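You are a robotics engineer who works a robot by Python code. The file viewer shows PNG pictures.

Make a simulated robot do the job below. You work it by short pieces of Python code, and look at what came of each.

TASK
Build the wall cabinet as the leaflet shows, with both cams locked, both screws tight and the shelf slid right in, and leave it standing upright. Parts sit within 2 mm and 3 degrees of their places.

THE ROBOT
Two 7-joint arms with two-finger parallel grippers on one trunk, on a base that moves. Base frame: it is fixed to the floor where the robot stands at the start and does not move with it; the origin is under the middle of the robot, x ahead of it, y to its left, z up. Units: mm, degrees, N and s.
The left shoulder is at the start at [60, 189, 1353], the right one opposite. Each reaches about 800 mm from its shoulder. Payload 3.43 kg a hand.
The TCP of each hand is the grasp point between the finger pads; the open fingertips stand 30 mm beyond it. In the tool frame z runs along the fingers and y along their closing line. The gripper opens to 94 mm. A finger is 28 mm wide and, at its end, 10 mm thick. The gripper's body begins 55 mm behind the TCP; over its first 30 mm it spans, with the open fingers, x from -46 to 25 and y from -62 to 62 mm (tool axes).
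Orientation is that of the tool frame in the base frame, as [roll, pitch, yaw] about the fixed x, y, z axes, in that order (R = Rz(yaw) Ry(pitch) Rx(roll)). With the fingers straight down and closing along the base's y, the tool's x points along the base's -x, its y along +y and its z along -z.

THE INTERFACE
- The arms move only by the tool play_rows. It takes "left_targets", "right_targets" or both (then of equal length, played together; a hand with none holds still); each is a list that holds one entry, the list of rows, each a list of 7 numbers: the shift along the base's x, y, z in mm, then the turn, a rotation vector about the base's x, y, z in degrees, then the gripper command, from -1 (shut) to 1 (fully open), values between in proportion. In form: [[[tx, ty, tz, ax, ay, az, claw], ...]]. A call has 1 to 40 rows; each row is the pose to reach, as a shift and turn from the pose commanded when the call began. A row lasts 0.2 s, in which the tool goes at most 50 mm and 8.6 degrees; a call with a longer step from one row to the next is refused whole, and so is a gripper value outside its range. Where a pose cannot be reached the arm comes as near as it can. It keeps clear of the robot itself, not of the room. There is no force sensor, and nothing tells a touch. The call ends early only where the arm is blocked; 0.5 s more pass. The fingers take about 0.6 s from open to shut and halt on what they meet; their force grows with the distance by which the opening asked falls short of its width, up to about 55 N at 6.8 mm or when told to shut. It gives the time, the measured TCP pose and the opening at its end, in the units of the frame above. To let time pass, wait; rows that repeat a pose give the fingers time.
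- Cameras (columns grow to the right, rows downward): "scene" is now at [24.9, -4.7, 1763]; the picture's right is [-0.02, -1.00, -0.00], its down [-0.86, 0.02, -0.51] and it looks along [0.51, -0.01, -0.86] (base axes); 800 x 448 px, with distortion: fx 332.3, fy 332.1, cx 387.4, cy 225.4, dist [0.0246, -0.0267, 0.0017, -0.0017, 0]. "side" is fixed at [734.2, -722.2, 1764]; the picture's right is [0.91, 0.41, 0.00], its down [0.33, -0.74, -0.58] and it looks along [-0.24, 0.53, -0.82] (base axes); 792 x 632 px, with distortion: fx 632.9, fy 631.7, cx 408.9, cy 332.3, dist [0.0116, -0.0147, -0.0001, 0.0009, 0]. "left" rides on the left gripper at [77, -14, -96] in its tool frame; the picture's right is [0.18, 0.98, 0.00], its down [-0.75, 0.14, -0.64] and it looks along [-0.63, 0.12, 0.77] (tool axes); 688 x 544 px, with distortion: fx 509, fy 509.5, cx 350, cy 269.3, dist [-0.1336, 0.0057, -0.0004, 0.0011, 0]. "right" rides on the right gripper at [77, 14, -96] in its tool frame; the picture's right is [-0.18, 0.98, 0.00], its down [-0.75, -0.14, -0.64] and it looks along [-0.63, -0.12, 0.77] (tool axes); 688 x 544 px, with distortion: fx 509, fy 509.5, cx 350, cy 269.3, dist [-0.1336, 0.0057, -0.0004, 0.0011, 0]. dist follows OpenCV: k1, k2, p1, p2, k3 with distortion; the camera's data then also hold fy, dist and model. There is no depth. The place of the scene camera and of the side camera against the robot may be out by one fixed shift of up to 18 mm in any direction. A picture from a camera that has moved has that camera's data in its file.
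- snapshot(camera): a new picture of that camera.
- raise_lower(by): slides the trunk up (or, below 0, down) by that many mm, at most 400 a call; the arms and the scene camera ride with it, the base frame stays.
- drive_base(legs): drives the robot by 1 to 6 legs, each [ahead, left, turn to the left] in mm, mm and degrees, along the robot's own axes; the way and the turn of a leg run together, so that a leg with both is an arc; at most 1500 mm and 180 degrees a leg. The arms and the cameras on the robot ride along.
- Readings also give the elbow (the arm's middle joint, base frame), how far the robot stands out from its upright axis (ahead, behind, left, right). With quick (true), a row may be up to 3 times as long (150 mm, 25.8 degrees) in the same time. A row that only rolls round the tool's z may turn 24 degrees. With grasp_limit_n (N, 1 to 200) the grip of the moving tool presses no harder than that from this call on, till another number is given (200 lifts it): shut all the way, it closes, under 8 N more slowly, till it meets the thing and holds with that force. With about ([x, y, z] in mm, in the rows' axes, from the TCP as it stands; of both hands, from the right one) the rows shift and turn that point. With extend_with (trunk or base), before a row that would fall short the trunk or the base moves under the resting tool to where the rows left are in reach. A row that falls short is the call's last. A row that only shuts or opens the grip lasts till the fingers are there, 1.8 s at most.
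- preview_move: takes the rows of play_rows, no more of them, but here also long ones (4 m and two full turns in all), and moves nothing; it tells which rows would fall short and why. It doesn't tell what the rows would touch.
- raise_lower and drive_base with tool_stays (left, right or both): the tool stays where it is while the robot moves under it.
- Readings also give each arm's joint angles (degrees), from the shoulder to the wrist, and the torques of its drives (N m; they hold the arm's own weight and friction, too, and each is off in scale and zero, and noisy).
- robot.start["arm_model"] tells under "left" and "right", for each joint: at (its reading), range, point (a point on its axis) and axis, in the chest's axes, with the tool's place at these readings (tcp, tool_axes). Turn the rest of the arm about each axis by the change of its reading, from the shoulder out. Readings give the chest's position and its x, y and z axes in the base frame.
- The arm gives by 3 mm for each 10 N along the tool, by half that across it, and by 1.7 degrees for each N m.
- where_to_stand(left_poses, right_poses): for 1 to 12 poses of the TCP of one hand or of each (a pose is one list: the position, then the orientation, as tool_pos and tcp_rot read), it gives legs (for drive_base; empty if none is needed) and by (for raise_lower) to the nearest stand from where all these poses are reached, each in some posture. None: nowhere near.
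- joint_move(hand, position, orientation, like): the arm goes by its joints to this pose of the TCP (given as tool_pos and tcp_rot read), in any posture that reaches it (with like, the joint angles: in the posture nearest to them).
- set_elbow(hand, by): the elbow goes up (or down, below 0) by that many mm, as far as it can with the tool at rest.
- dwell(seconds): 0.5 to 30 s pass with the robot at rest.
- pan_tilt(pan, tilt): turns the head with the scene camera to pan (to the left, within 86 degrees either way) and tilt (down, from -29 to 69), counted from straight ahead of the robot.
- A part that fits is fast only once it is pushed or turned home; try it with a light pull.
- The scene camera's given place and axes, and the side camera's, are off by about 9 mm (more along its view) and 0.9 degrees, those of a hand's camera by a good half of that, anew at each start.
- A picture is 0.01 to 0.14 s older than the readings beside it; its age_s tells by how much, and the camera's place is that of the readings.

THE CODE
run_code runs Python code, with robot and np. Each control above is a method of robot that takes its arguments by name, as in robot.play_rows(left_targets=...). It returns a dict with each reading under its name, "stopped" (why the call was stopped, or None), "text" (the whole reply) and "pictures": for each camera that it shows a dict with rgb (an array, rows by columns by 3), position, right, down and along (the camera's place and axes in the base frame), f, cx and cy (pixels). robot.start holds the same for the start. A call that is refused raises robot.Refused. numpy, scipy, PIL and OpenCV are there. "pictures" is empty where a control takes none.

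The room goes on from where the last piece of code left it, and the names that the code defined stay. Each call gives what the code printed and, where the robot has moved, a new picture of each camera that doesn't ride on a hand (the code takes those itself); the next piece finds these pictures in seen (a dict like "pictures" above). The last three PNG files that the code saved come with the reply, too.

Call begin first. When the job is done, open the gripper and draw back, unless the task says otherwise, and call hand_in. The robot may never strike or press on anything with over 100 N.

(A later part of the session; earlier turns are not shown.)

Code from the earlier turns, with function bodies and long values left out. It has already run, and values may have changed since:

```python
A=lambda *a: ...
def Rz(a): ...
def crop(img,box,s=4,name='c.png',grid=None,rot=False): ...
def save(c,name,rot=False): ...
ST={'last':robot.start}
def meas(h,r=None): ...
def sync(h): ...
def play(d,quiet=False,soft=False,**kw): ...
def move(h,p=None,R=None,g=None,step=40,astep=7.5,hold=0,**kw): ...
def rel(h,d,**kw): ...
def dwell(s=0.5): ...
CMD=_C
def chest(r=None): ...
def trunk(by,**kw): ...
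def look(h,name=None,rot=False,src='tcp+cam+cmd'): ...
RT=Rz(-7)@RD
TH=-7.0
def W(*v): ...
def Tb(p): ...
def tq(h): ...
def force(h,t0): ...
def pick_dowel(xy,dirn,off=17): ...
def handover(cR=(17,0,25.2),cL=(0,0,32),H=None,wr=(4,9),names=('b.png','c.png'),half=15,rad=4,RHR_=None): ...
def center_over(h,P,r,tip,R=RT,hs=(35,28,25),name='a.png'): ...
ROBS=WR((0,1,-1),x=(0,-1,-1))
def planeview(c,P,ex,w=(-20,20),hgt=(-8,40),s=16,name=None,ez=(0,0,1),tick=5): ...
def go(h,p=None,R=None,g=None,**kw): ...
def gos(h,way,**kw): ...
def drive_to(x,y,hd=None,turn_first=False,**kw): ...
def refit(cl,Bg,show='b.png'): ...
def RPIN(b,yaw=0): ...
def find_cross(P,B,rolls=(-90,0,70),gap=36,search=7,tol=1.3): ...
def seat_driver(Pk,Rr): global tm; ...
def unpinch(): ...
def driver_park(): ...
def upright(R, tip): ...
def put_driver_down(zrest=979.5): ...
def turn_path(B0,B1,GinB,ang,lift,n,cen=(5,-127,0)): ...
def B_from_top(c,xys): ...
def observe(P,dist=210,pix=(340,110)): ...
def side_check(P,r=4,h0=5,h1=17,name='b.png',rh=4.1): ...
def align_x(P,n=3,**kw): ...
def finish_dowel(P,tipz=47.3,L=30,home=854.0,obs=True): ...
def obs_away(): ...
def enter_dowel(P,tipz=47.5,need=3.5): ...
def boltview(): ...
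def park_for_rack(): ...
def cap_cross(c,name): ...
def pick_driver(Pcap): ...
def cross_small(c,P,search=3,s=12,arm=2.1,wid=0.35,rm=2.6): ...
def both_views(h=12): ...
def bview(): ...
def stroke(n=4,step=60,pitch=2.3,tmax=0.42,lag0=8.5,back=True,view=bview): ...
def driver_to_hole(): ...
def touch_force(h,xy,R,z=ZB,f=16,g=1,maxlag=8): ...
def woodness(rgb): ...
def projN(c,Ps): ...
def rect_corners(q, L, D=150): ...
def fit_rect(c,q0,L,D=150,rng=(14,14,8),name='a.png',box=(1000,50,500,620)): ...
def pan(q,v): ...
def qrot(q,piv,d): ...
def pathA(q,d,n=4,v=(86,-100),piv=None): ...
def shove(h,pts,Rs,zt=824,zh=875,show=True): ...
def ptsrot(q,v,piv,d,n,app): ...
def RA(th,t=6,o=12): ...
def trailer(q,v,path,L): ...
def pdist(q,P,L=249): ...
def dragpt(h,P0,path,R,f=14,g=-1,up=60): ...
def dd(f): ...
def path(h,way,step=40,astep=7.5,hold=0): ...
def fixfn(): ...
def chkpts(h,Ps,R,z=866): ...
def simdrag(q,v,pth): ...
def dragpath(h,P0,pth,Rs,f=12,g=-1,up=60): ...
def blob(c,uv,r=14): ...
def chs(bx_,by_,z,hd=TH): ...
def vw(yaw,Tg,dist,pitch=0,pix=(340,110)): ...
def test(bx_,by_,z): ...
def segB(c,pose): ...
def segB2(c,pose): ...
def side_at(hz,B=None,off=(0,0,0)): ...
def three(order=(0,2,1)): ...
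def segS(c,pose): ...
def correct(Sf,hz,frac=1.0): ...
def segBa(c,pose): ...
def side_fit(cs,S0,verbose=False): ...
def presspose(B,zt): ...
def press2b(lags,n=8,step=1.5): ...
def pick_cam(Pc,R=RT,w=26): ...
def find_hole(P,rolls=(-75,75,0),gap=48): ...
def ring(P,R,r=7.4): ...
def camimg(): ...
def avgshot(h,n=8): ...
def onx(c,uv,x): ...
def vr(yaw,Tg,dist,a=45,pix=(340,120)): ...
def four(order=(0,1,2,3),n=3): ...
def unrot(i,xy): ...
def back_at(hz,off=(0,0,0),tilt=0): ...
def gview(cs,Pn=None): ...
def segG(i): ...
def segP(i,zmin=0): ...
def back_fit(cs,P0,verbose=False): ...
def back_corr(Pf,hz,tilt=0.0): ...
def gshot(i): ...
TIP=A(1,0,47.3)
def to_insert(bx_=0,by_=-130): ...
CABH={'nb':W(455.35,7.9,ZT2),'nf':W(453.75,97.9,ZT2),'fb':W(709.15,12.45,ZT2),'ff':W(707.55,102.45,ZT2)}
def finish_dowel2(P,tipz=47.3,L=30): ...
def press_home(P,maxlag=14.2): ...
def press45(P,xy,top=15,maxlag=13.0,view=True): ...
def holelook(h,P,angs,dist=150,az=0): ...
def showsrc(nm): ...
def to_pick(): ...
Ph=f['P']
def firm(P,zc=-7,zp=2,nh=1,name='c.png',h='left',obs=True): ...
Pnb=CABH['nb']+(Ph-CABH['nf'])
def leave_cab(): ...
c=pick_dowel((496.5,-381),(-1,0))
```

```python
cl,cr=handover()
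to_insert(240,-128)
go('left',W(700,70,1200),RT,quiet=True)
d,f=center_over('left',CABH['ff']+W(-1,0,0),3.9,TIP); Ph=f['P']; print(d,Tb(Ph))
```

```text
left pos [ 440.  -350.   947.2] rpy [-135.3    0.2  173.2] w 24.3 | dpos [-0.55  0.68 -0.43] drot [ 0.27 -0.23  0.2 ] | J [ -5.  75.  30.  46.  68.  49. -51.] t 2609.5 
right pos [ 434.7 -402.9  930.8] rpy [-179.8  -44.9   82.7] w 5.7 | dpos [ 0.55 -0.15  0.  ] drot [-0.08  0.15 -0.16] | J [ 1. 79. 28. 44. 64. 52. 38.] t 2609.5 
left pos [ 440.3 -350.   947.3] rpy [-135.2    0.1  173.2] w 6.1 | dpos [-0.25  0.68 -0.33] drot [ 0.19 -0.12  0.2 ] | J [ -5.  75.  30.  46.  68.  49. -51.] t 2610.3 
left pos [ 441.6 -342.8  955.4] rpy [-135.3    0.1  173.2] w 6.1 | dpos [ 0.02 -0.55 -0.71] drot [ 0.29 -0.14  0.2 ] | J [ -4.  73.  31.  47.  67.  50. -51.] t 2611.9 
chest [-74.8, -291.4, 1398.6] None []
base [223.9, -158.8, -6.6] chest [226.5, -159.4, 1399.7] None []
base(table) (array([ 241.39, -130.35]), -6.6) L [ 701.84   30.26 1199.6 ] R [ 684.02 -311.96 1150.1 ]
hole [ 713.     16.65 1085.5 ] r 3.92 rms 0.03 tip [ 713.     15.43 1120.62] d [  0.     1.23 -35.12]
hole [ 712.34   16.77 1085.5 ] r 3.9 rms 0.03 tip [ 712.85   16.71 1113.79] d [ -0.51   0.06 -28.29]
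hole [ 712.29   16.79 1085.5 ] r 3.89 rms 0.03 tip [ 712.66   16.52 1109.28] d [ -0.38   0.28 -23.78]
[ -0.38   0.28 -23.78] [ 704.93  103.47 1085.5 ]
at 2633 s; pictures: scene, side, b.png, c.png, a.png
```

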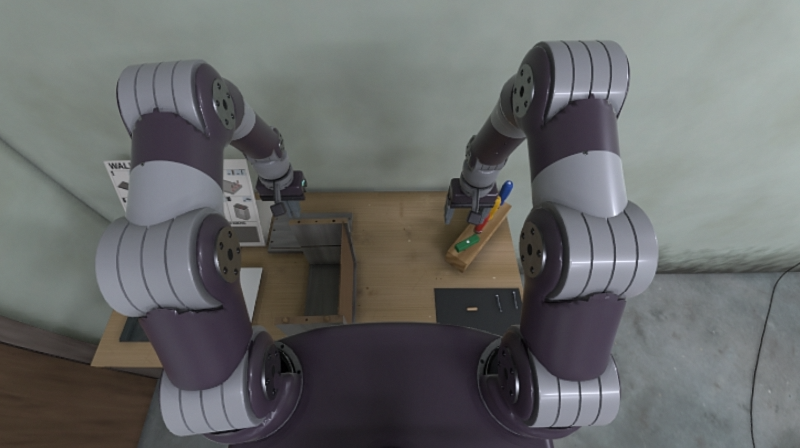

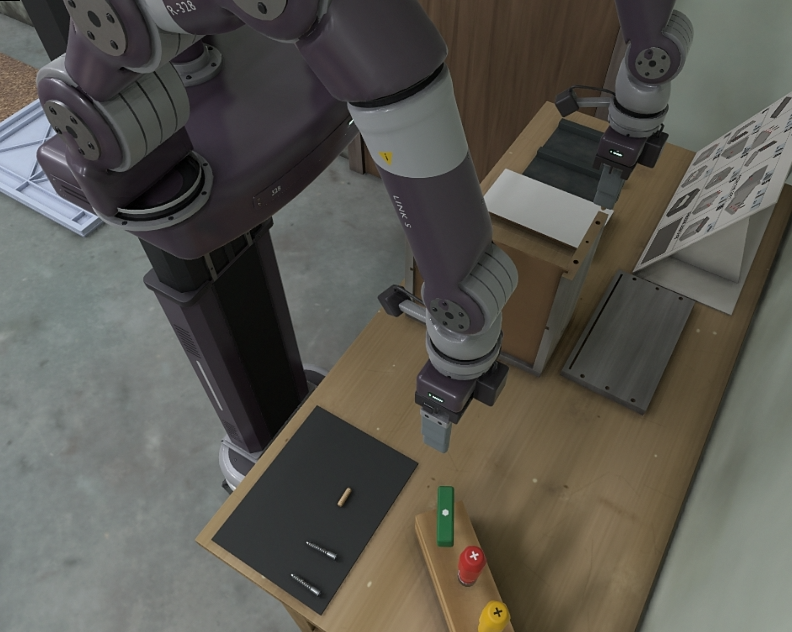

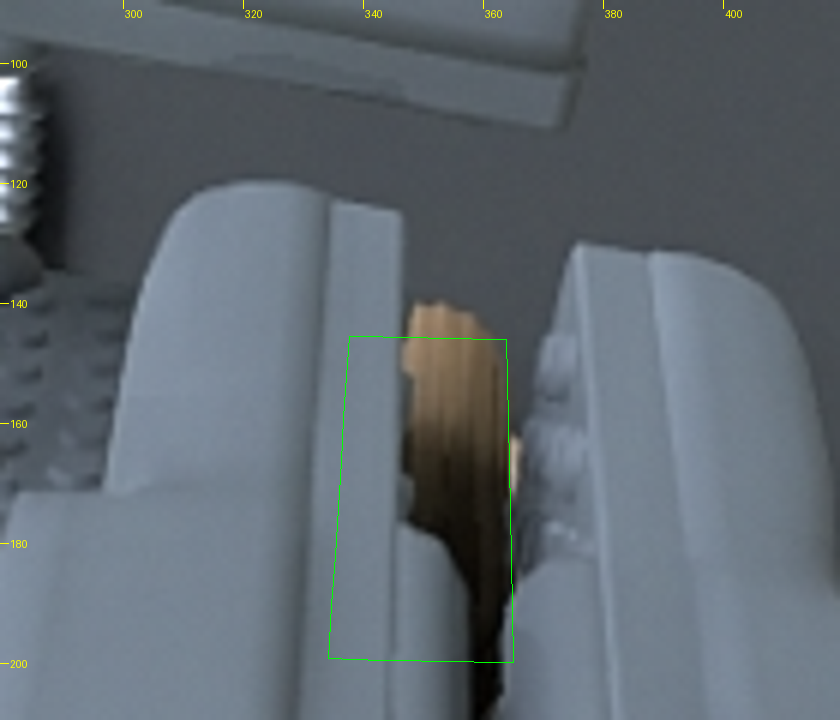

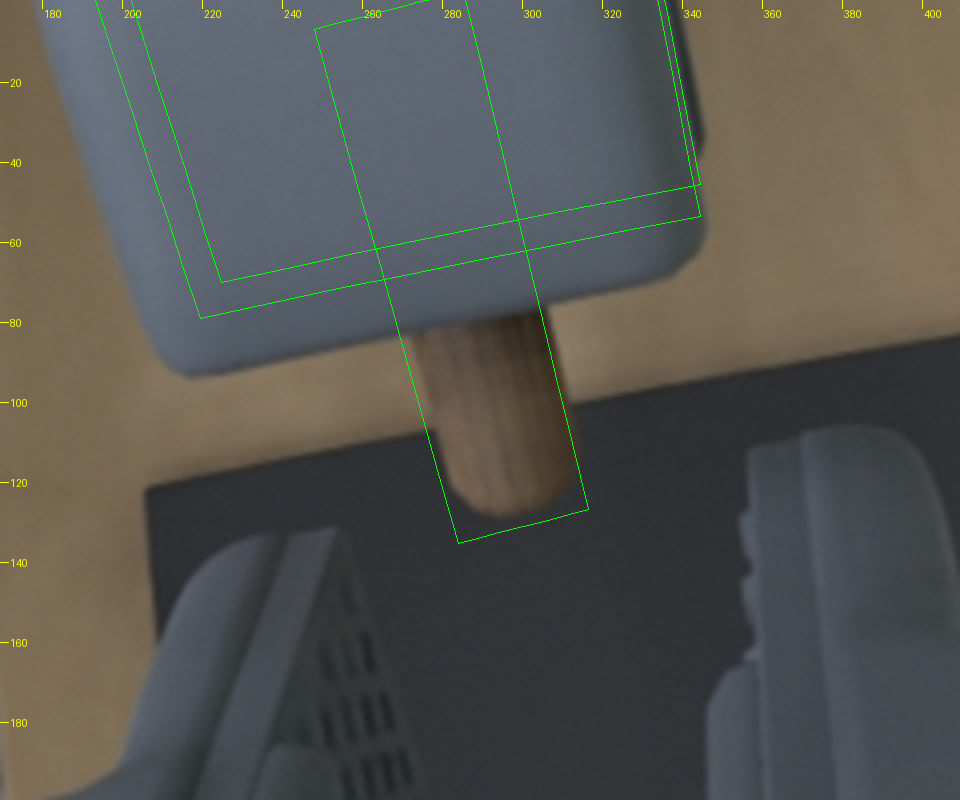

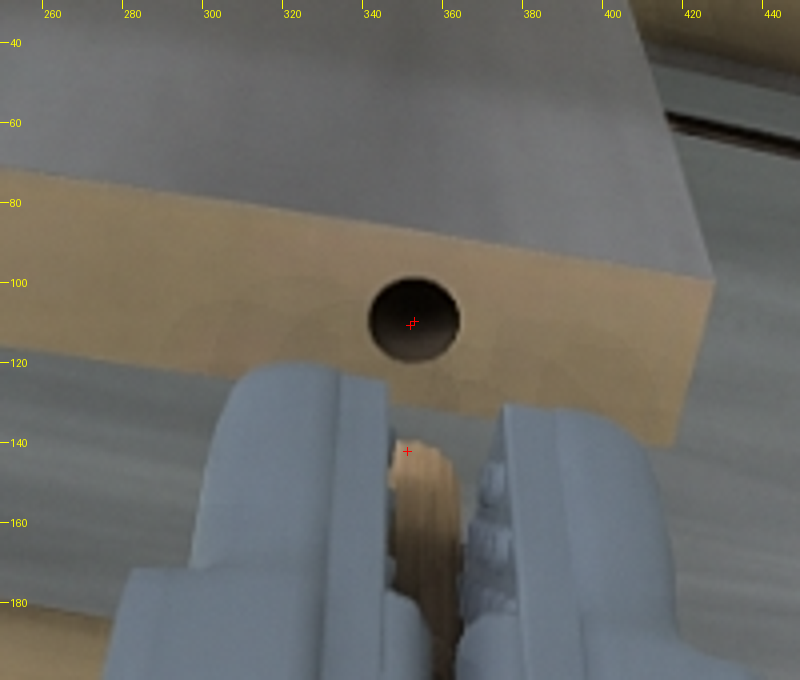

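```python
rel('left',(d[0]*.7,d[1]*.7,d[2]+3.0),step=8,hold=3,quiet=True)
observe(Ph); x_=side_check(Ph,rh=3.9,h0=10.5,h1=17,name='b.png'); c=look('left'); crop(c['rgb'],(280,90,420,210),6,'a.png',grid=20)
```

```text
hole(obs) [ 706.1    99.87 1085.5 ] rod x off -0.1 tilt 0.0 at h 13.75
at 2640 s; pictures: scene, side, b.png, a.png
```

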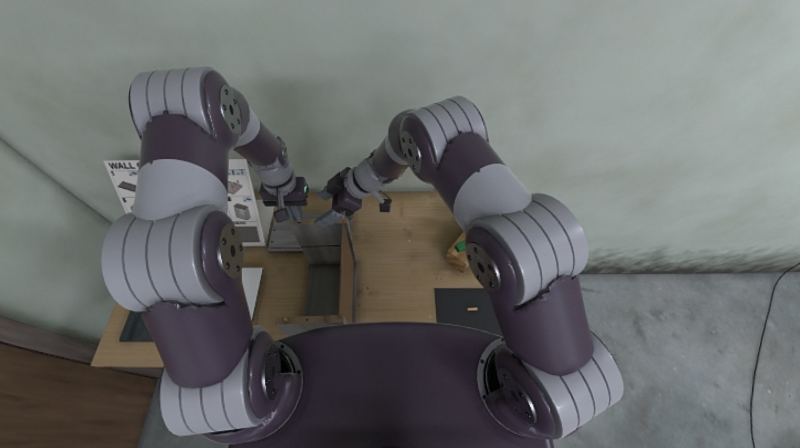

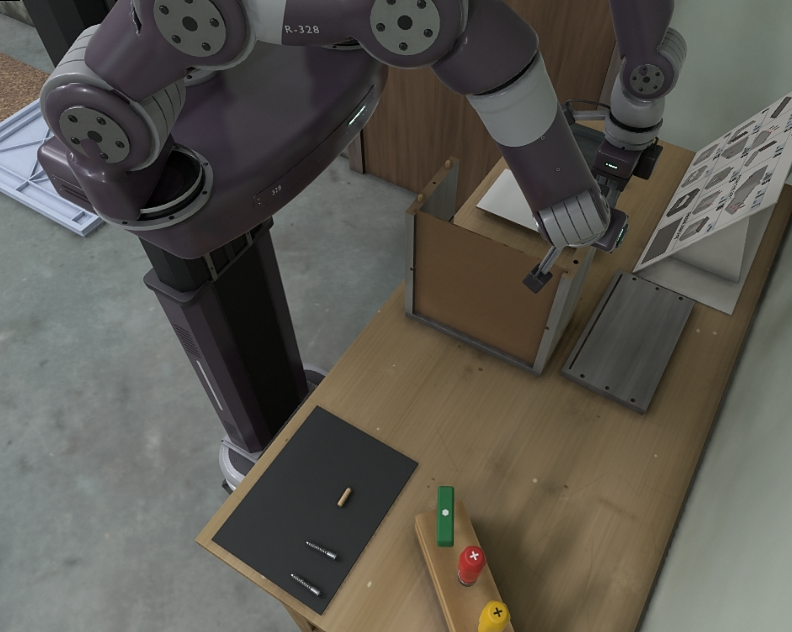

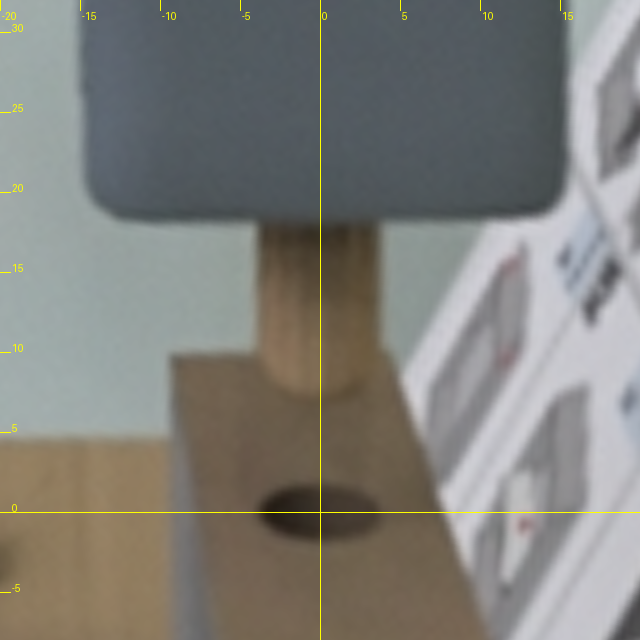

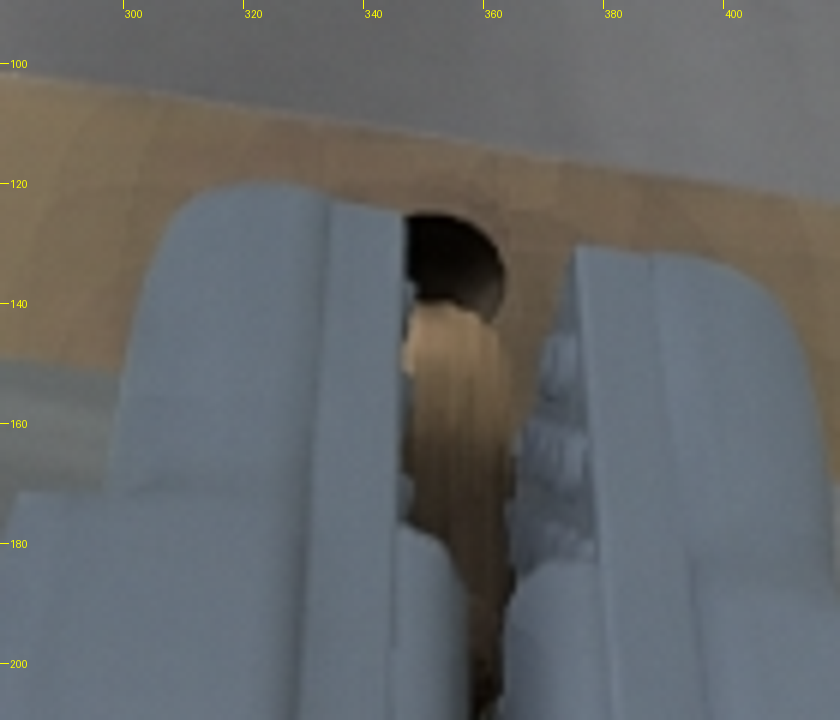

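```python
ok_=enter_dowel(Ph,tipz=45.5); print(ok_)
if ok_:
    finish_dowel2(Ph,tipz=45.8)
```

```text
depth 5.5 (13.0, np.float64(1.0569333791097506))
True
pushed (7.5, np.float64(1.9326218076912483)) [ 713.6   16.6 1117.7]
press [(2.1, 5.3), (4.3, 5.5), (6.4, 6.6), (8.6, 8.0), (10.7, 9.0), (12.9, 11.2), (15.0, 11.5), (17.1, 12.6)] proud 15.2
at 2661 s; pictures: scene, side, b.png, c.png
```

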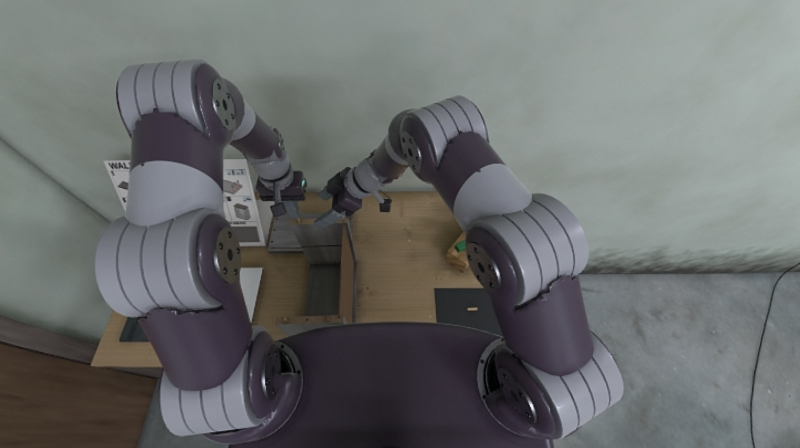

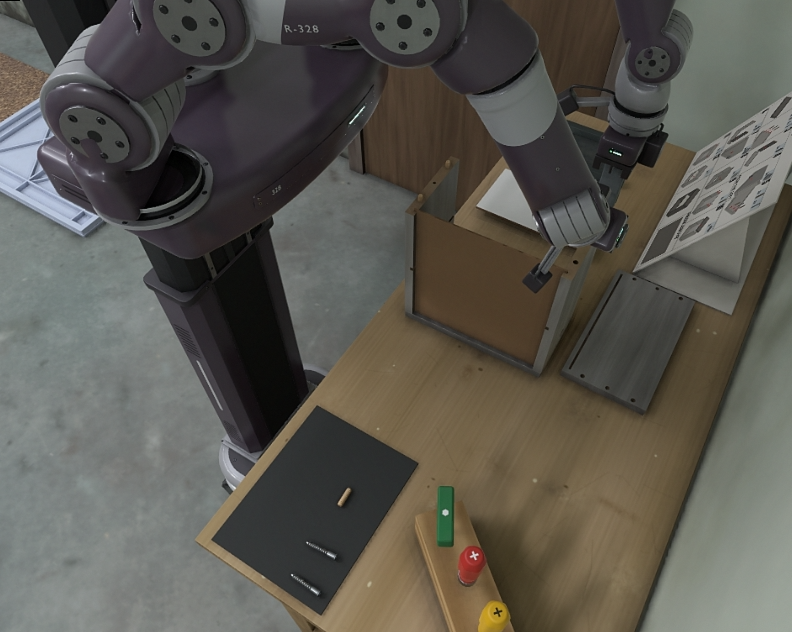

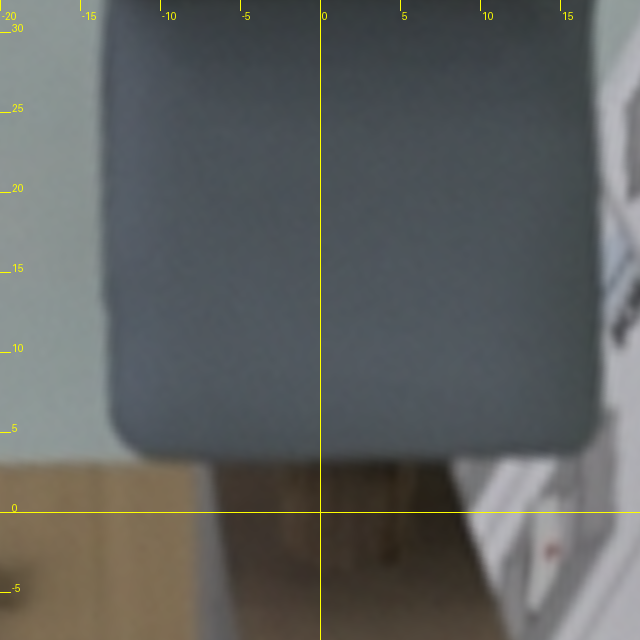

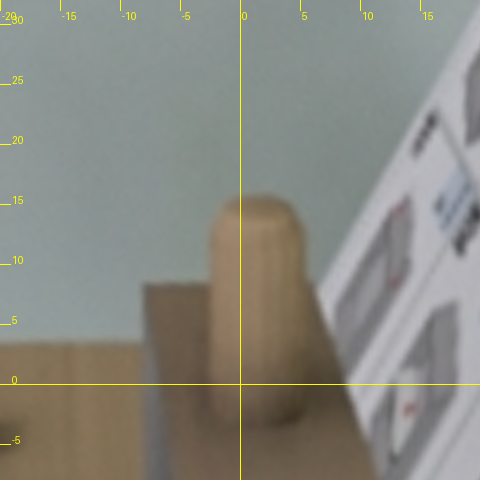

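```python
def firm2(P,**kw):
    pc=CMD['left'][0].copy()
    move('left',(pc[0],pc[1],P[2]+30+22),step=8,quiet=True)
    firm(P,zc=-5,zp=4,name='b.png',**kw); firm(P,zc=-10.5,zp=0,name='c.png',**kw)
    move('left',pc,step=10,quiet=True)
firm2(Ph); Pff=Ph.copy()
```

```text
pre 13.8 [-7.  3. 36.]
stopped: None post 10.3 [-2.  1. 28.]
pre 11.3 [-5.  2. 36.]
stopped: None post 9.1 [-3.  1. 20.]
at 2673 s; pictures: scene, side, b.png, c.png
```

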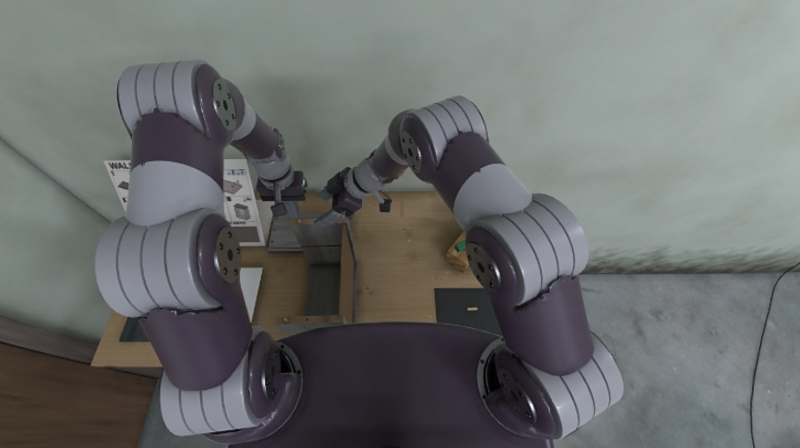

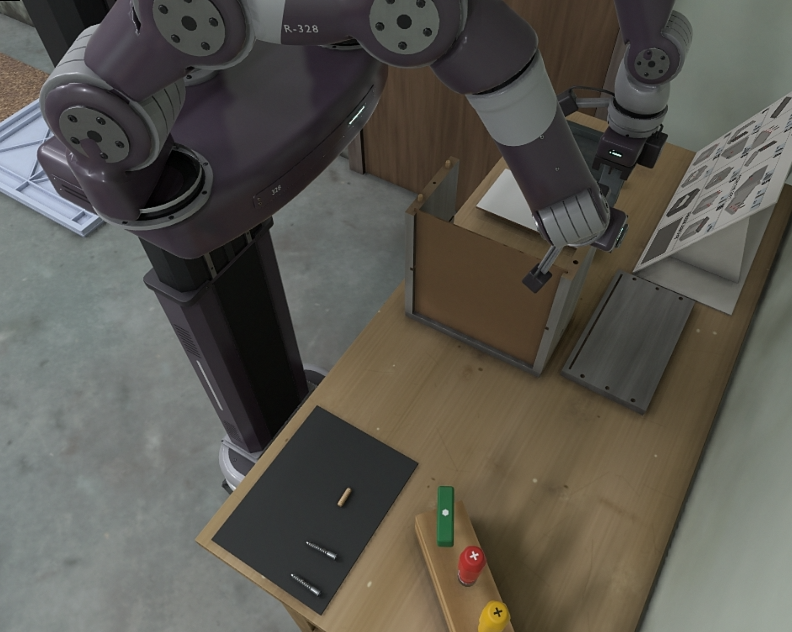

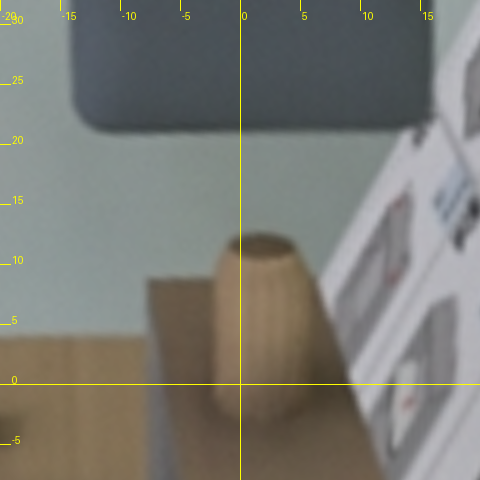

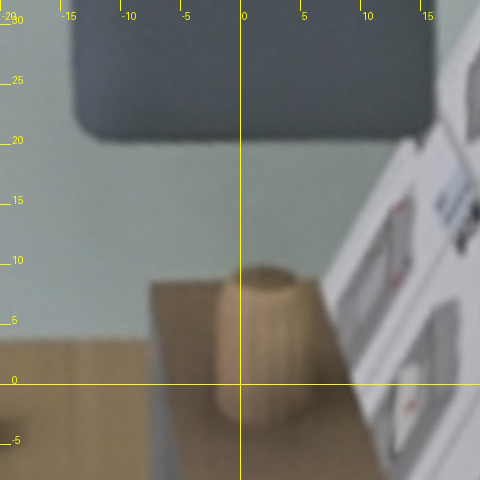

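```python
leave_cab()
go('left',W(705,30,1200),RT,quiet=True); go('right',W(720,-300,1120),RT,quiet=True)
to_pick()
go('left',W(430,-140,1150),RT,quiet=True)
go('right',W(500,-430,980),RT,quiet=True)
trunk(-15); dwell(0.5); sync('left'); sync('right')
c=pick_dowel((551,-375),(0,1)); save(c,'a.png'); print(ST['last']['right_grip_width'], ST['last']['right_joint angles'])
```

```text
base [-77.2, -290.0, -6.8] chest [-75.4, -289.8, 1401.8] None []
base(table) (array([ -41.2 , -297.14]), -6.8) L [ 422.78 -137.3  1199.3 ] R [ 438.36 -466.05 1120.  ]
chest [-73.7, -289.4, 1347.3] None []
[ 423.85 -136.97 1144.7 ] [ 438.6  -466.32 1063.6 ]
chest [-73.2, -289.5, 1331.2] None []
[ 550.12 -374.99] [-0.05  1.  ] 30.7
[ 549.52 -374.61] [-0.05  1.  ] 30.8
PROBLEM None [('right hand out of reach, approached as far as the arm can', 'row 1 (row 1: joint 6 at its end (1 is at the shoulder); short by 7.0 mm and 0.0 degrees)')]
right pos [ 497.6 -458.8  864.2] rpy [179.7   0.4  85.8] w 19.5 | dpos [-1.21 -2.83 10.7 ] drot [-0.42 -0.27 -0.03] | J [-10. 111.  -5.  18.  -0.  55.  97.] t 2696.9 
Traceback (most recent call last):
  File "code333", line 7, in <module>
    c=pick_dowel((551,-375),(0,1)); save(c,'a.png'); print(ST['last']['right_grip_width'], ST['last']['right_joint angles'])
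  File "code25", line 16, in pick_dowel
    move('right',W(*(A(*cc,ZM+30.8)-d*off)),R,step=6,hold=1)
    ~~~~^^^^^^^^^^^^^^^^^^^^^^^^^^^^^^^^^^^^^^^^^^^^^^^^^^^^
Stop: None[('right hand out of reach, approached as far as the arm can', 'row 1 (row 1: joint 6 at its end (1 is at the shoulder); short by 7.0 mm and 0.0 degrees)')]
at 2697 s; pictures: scene, side
```

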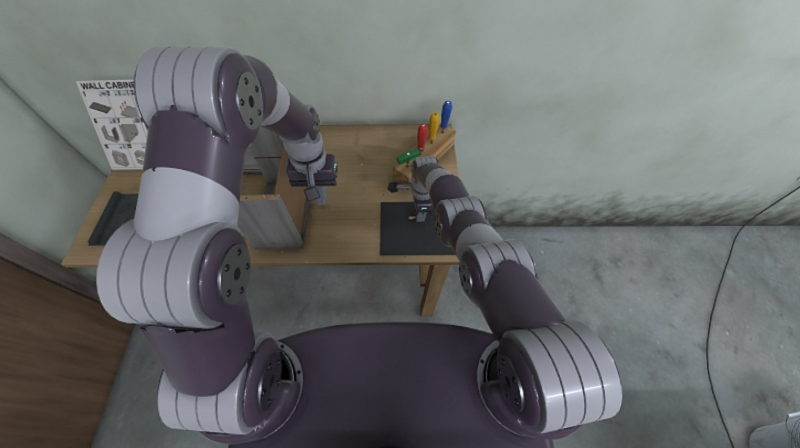

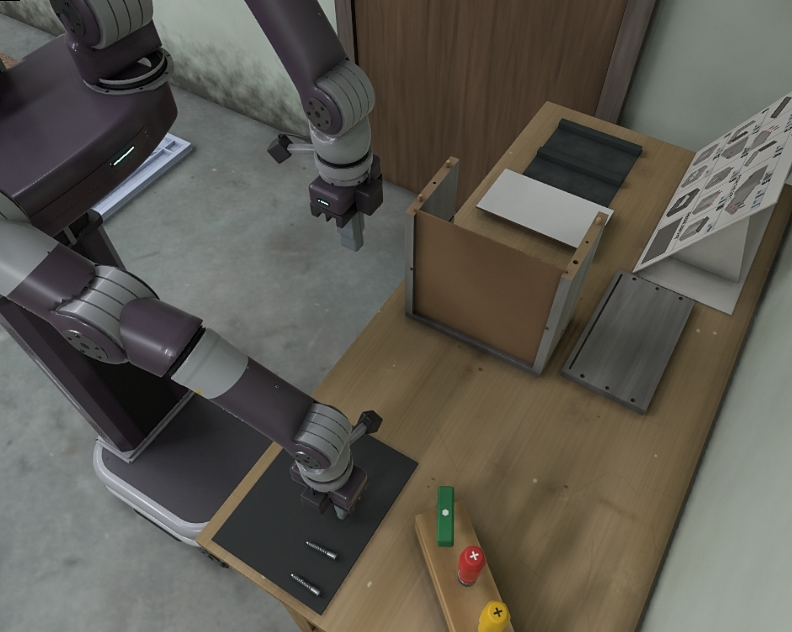

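```python
sync('right'); p_=Tb(CMD['right'][0]); move('right',W(p_[0]-50,p_[1],920),quiet=True)
drive_to(10,-300,TH)
c=pick_dowel((549.7,-374.8),(0,1)); save(c,'a.png'); print(ST['last']['right_grip_width'], ST['last']['right_joint angles'])
```

```text
base [-28.0, -298.6, -6.8] chest [-21.1, -299.4, 1330.2] None []
base(table) (array([   8.29, -299.72]), -6.8) L [ 479.31 -143.05 1133.6 ] R [ 550.42 -398.09  922.5 ]
[ 550.2  -376.93] [-0.05  1.  ] 31.0
[ 550.27 -376.5 ] [-0.04  1.  ] 31.0
right pos [ 501.4 -458.1  853.4] rpy [-180.    -0.3   85.9] w 19.6 | dpos [ 2.49 -0.19 -0.1 ] drot [ 0.3  -0.02  0.33] | J [-11.  88.  19.  38.   0.  36.  98.] t 2705.5 
right pos [ 501.6 -457.7  853.8] rpy [-179.9   -0.2   85.9] w 6.0 | dpos [2.69 0.21 0.3 ] drot [0.21 0.08 0.33] | J [-11.  88.  19.  37.   0.  36.  98.] t 2706.3 
right pos [ 498.7 -456.5  900.5] rpy [-179.9   -0.2   85.9] w 6.0 | dpos [-0.21  1.41  0.5 ] drot [0.21 0.08 0.33] | J [-11.  76.  24.  46.   0.  34.  98.] t 2707.5 
6.0 [-10.9, 75.8, 23.7, 46.0, 0.2, 34.4, 98.2]
at 2708 s; pictures: scene, side, a.png
```

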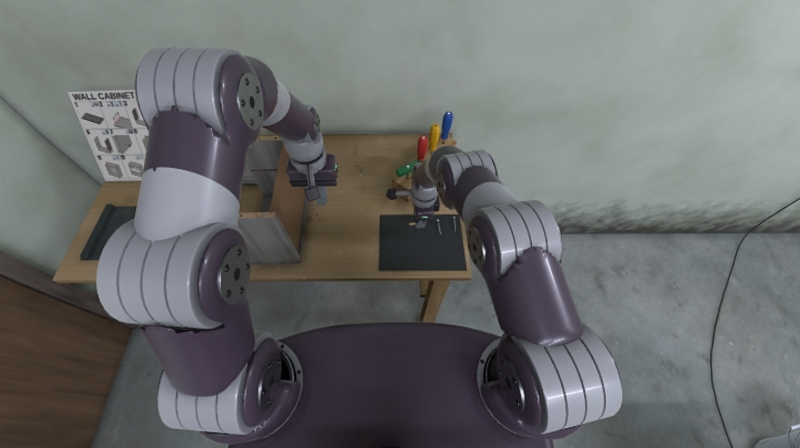

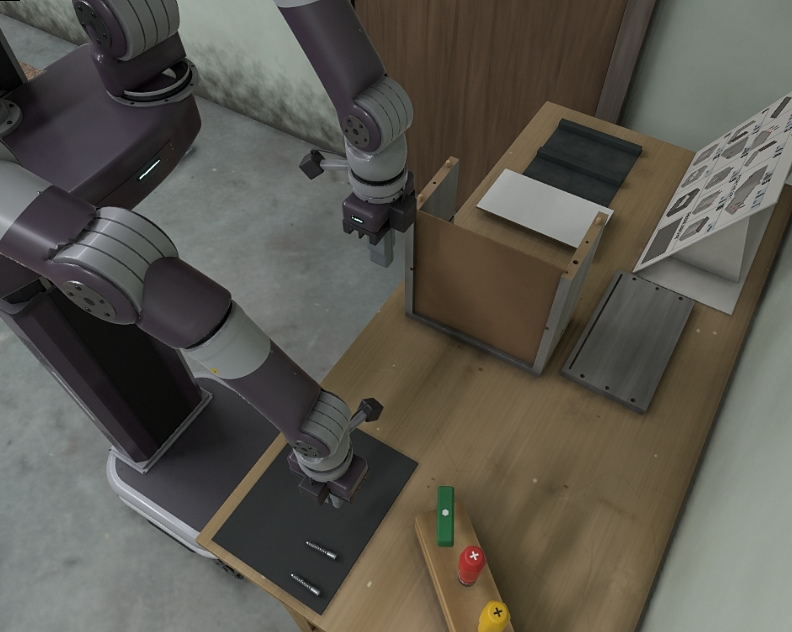

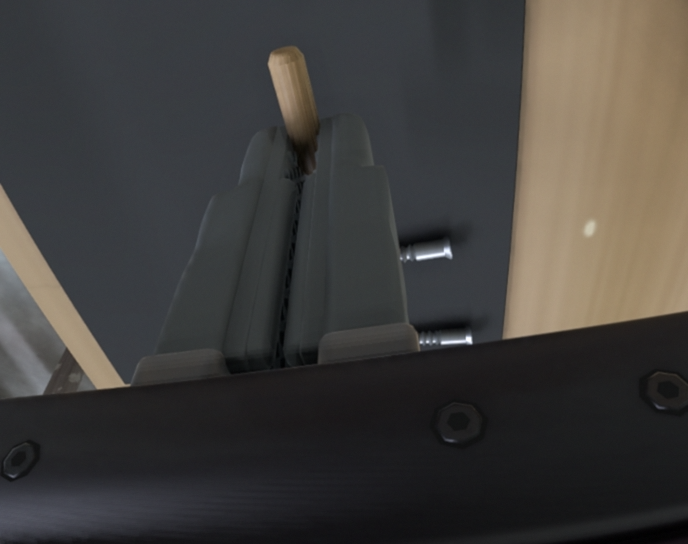

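```python
go('right',W(520,-440,930),quiet=True)
drive_to(-40,-300,TH); CMD['right'][2]=-1
trunk(1345-chest()[0][2]); dwell(0.5); sync('left'); sync('right'); CMD['right'][2]=-1
cl,cr=handover()
to_insert(240,-128)
d,f=center_over('left',CABH['fb']+(Pff-CABH['ff']),3.9,TIP); Ph=f['P']; print(d,Tb(Ph))
```

```text
base [-72.6, -293.2, -6.5] chest [-70.7, -291.9, 1331.1] None []
base(table) (array([ -36.13, -299.84]), -6.5) L [ 432.51 -142.65 1132.8 ] R [ 473.4  -440.39  931.1 ]
chest [-70.4, -292.6, 1345.9] None []
left pos [ 442.3 -351.3  947.1] rpy [-135.1   -0.3  173.1] w 23.9 | dpos [ 1.75 -0.62 -0.53] drot [0.14 0.29 0.1 ] | J [ -5.  74.  31.  46.  68.  50. -50.] t 2721.3 
right pos [ 433.6 -403.1  930.3] rpy [-179.9  -44.7   82.6] w 6.0 | dpos [-0.55 -0.35 -0.5 ] drot [-0.29  0.11 -0.33] | J [ 1. 76. 34. 41. 64. 52. 38.] t 2721.3 
left pos [ 442.  -351.3  947. ] rpy [-135.1    0.1  173.2] w 6.3 | dpos [ 1.45 -0.62 -0.63] drot [ 0.09 -0.11  0.2 ] | J [ -5.  74.  32.  46.  68.  49. -51.] t 2722.7 
left pos [ 441.4 -342.   954.9] rpy [-135.     0.   173.1] w 6.3 | dpos [-0.18  0.25 -1.21] drot [-0.   0.   0.1] | J [ -4.  72.  33.  47.  67.  50. -52.] t 2724.3 
chest [-69.3, -292.5, 1395.2] None []
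base [223.4, -156.8, -6.8] chest [224.8, -156.3, 1394.3] None []
base(table) (array([ 240.74, -128.42]), -6.8) L [ 697.04   27.55 1199.4 ] R [ 674.07 -313.79 1150.1 ]
hole [ 702.73  -73.93 1085.5 ] r 3.87 rms 0.03 tip [ 704.7   -73.76 1120.84] d [ -1.98  -0.17 -35.34]
hole [ 702.77  -73.24 1085.5 ] r 3.89 rms 0.02 tip [ 702.26  -72.87 1112.86] d [  0.51  -0.37 -27.36]
hole [ 703.22  -73.65 1085.5 ] r 3.9 rms 0.03 tip [ 703.25  -73.66 1111.1 ] d [ -0.04   0.01 -25.6 ]
[ -0.04   0.01 -25.6 ] [ 706.95   12.6  1085.5 ]
at 2745 s; pictures: scene, side, b.png, c.png, a.png
```

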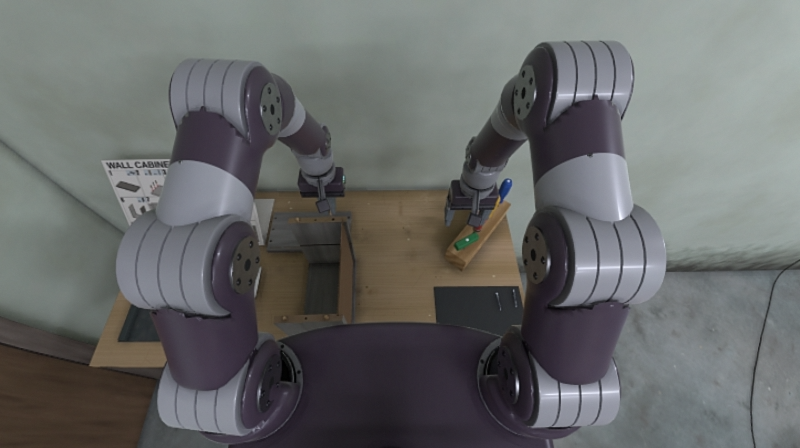

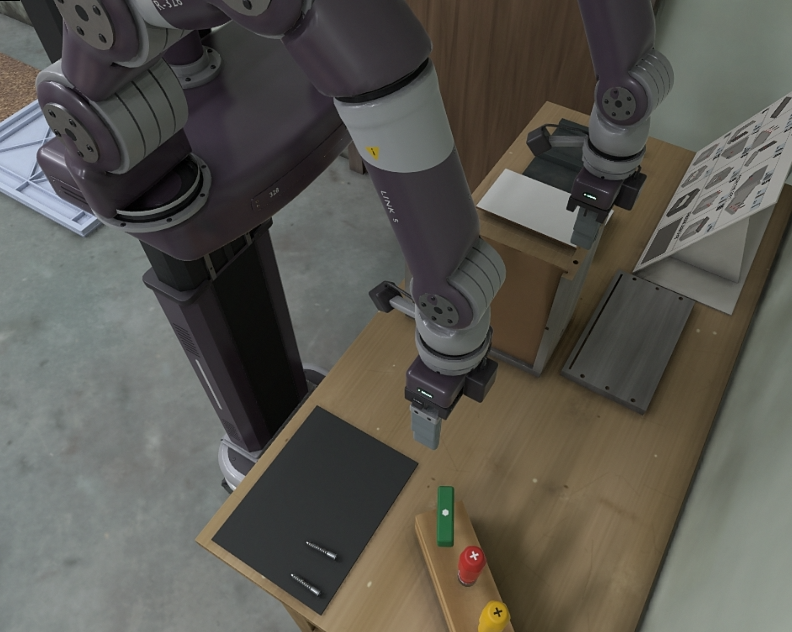

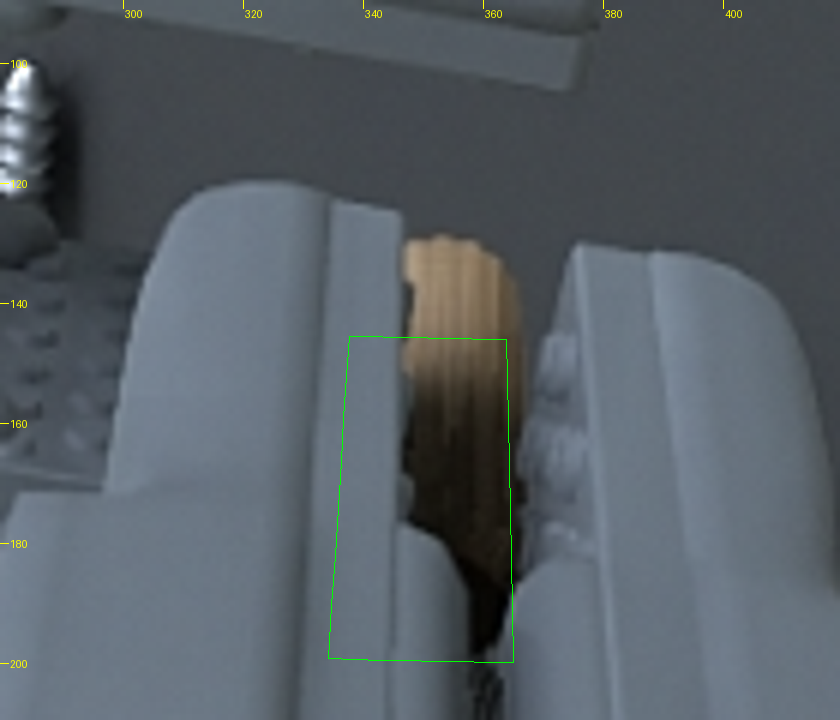

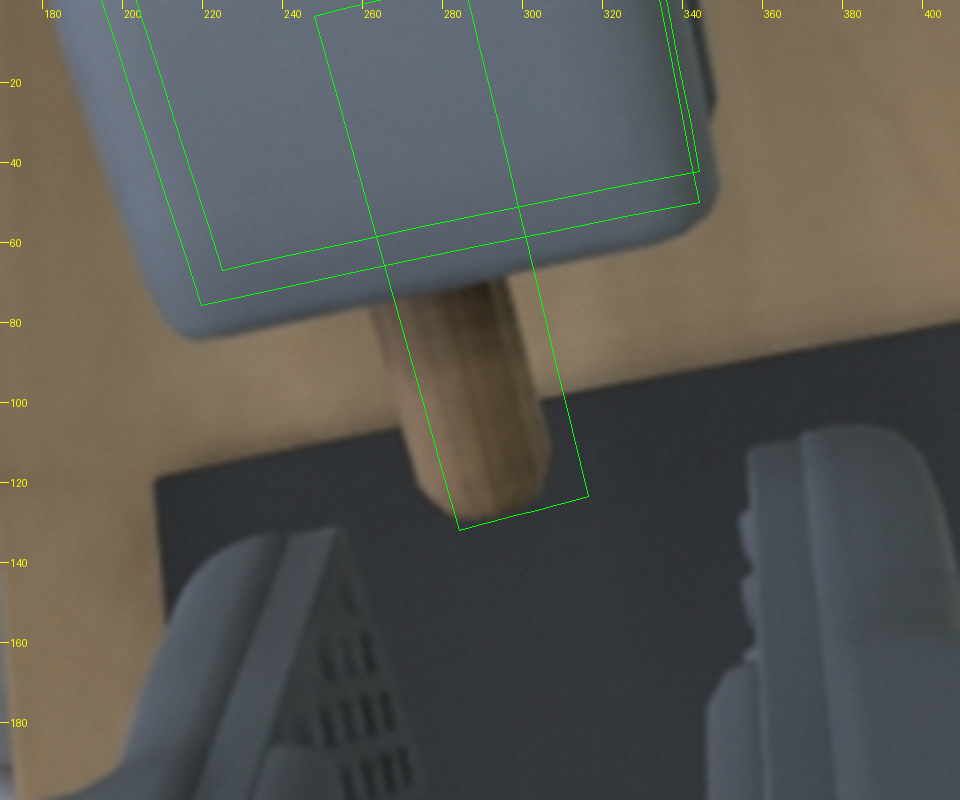

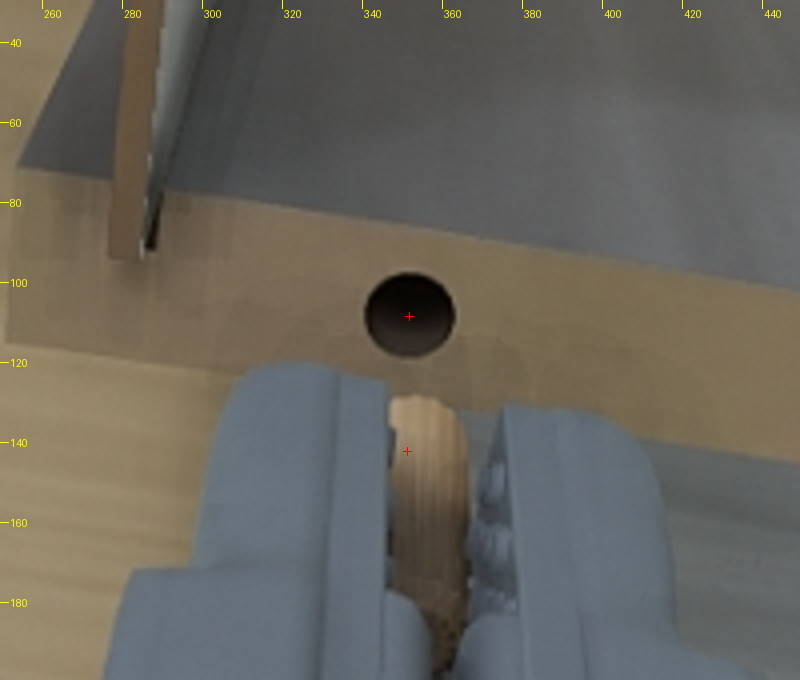

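```python
rel('left',(d[0]*.7,d[1]*.7,d[2]+3.5),step=8,hold=3,quiet=True)
observe(Ph); x_=side_check(Ph,rh=3.9,h0=10.5,h1=17,name='b.png'); c=look('left'); crop(c['rgb'],(280,90,420,210),6,'a.png',grid=20)
```

```text
hole(obs) [ 708.06    9.39 1085.5 ] rod x off -1.2 tilt -15.6 at h 13.75
at 2753 s; pictures: scene, side, b.png, a.png
```

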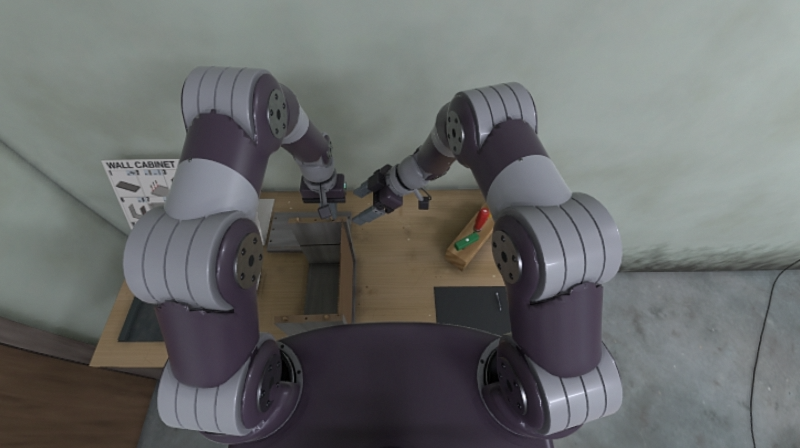

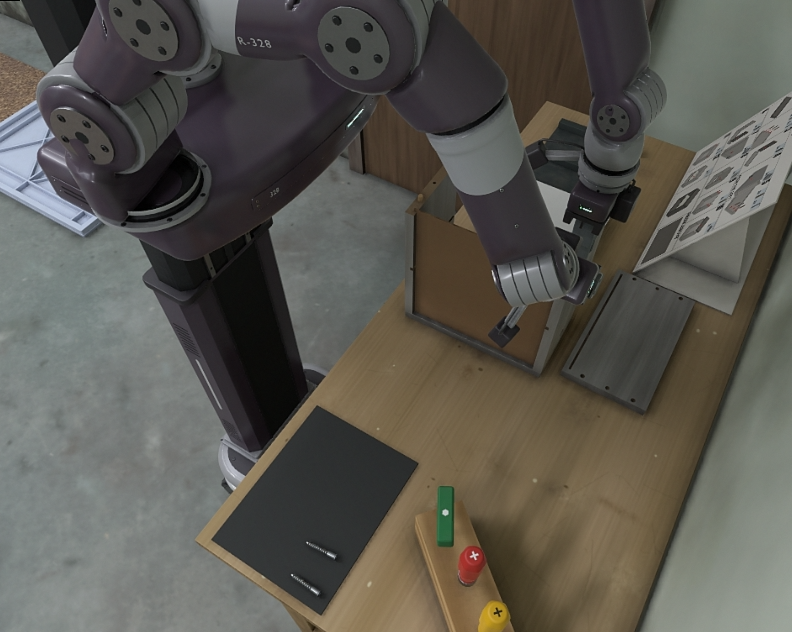

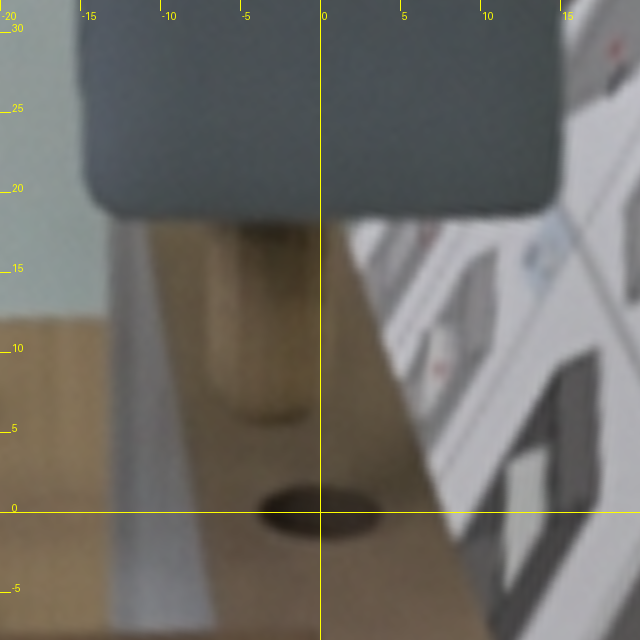

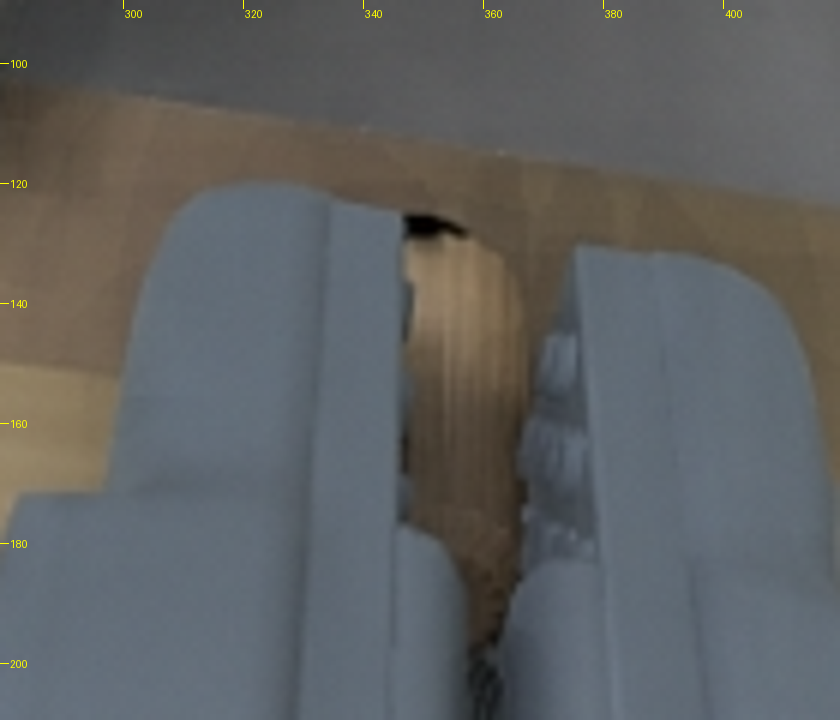

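```python
rel('left',W(3.2,0,0),hold=4,quiet=True); x_=side_check(Ph,rh=3.9,h0=10.5,h1=17,name='b.png'); c=look('left'); crop(c['rgb'],(280,90,420,210),6,'a.png',grid=20)
```

```text
hole(obs) [ 708.08    9.36 1085.5 ] rod x off -0.4 tilt 0.0 at h 13.75
at 2754 s; pictures: scene, side, b.png, a.png
```

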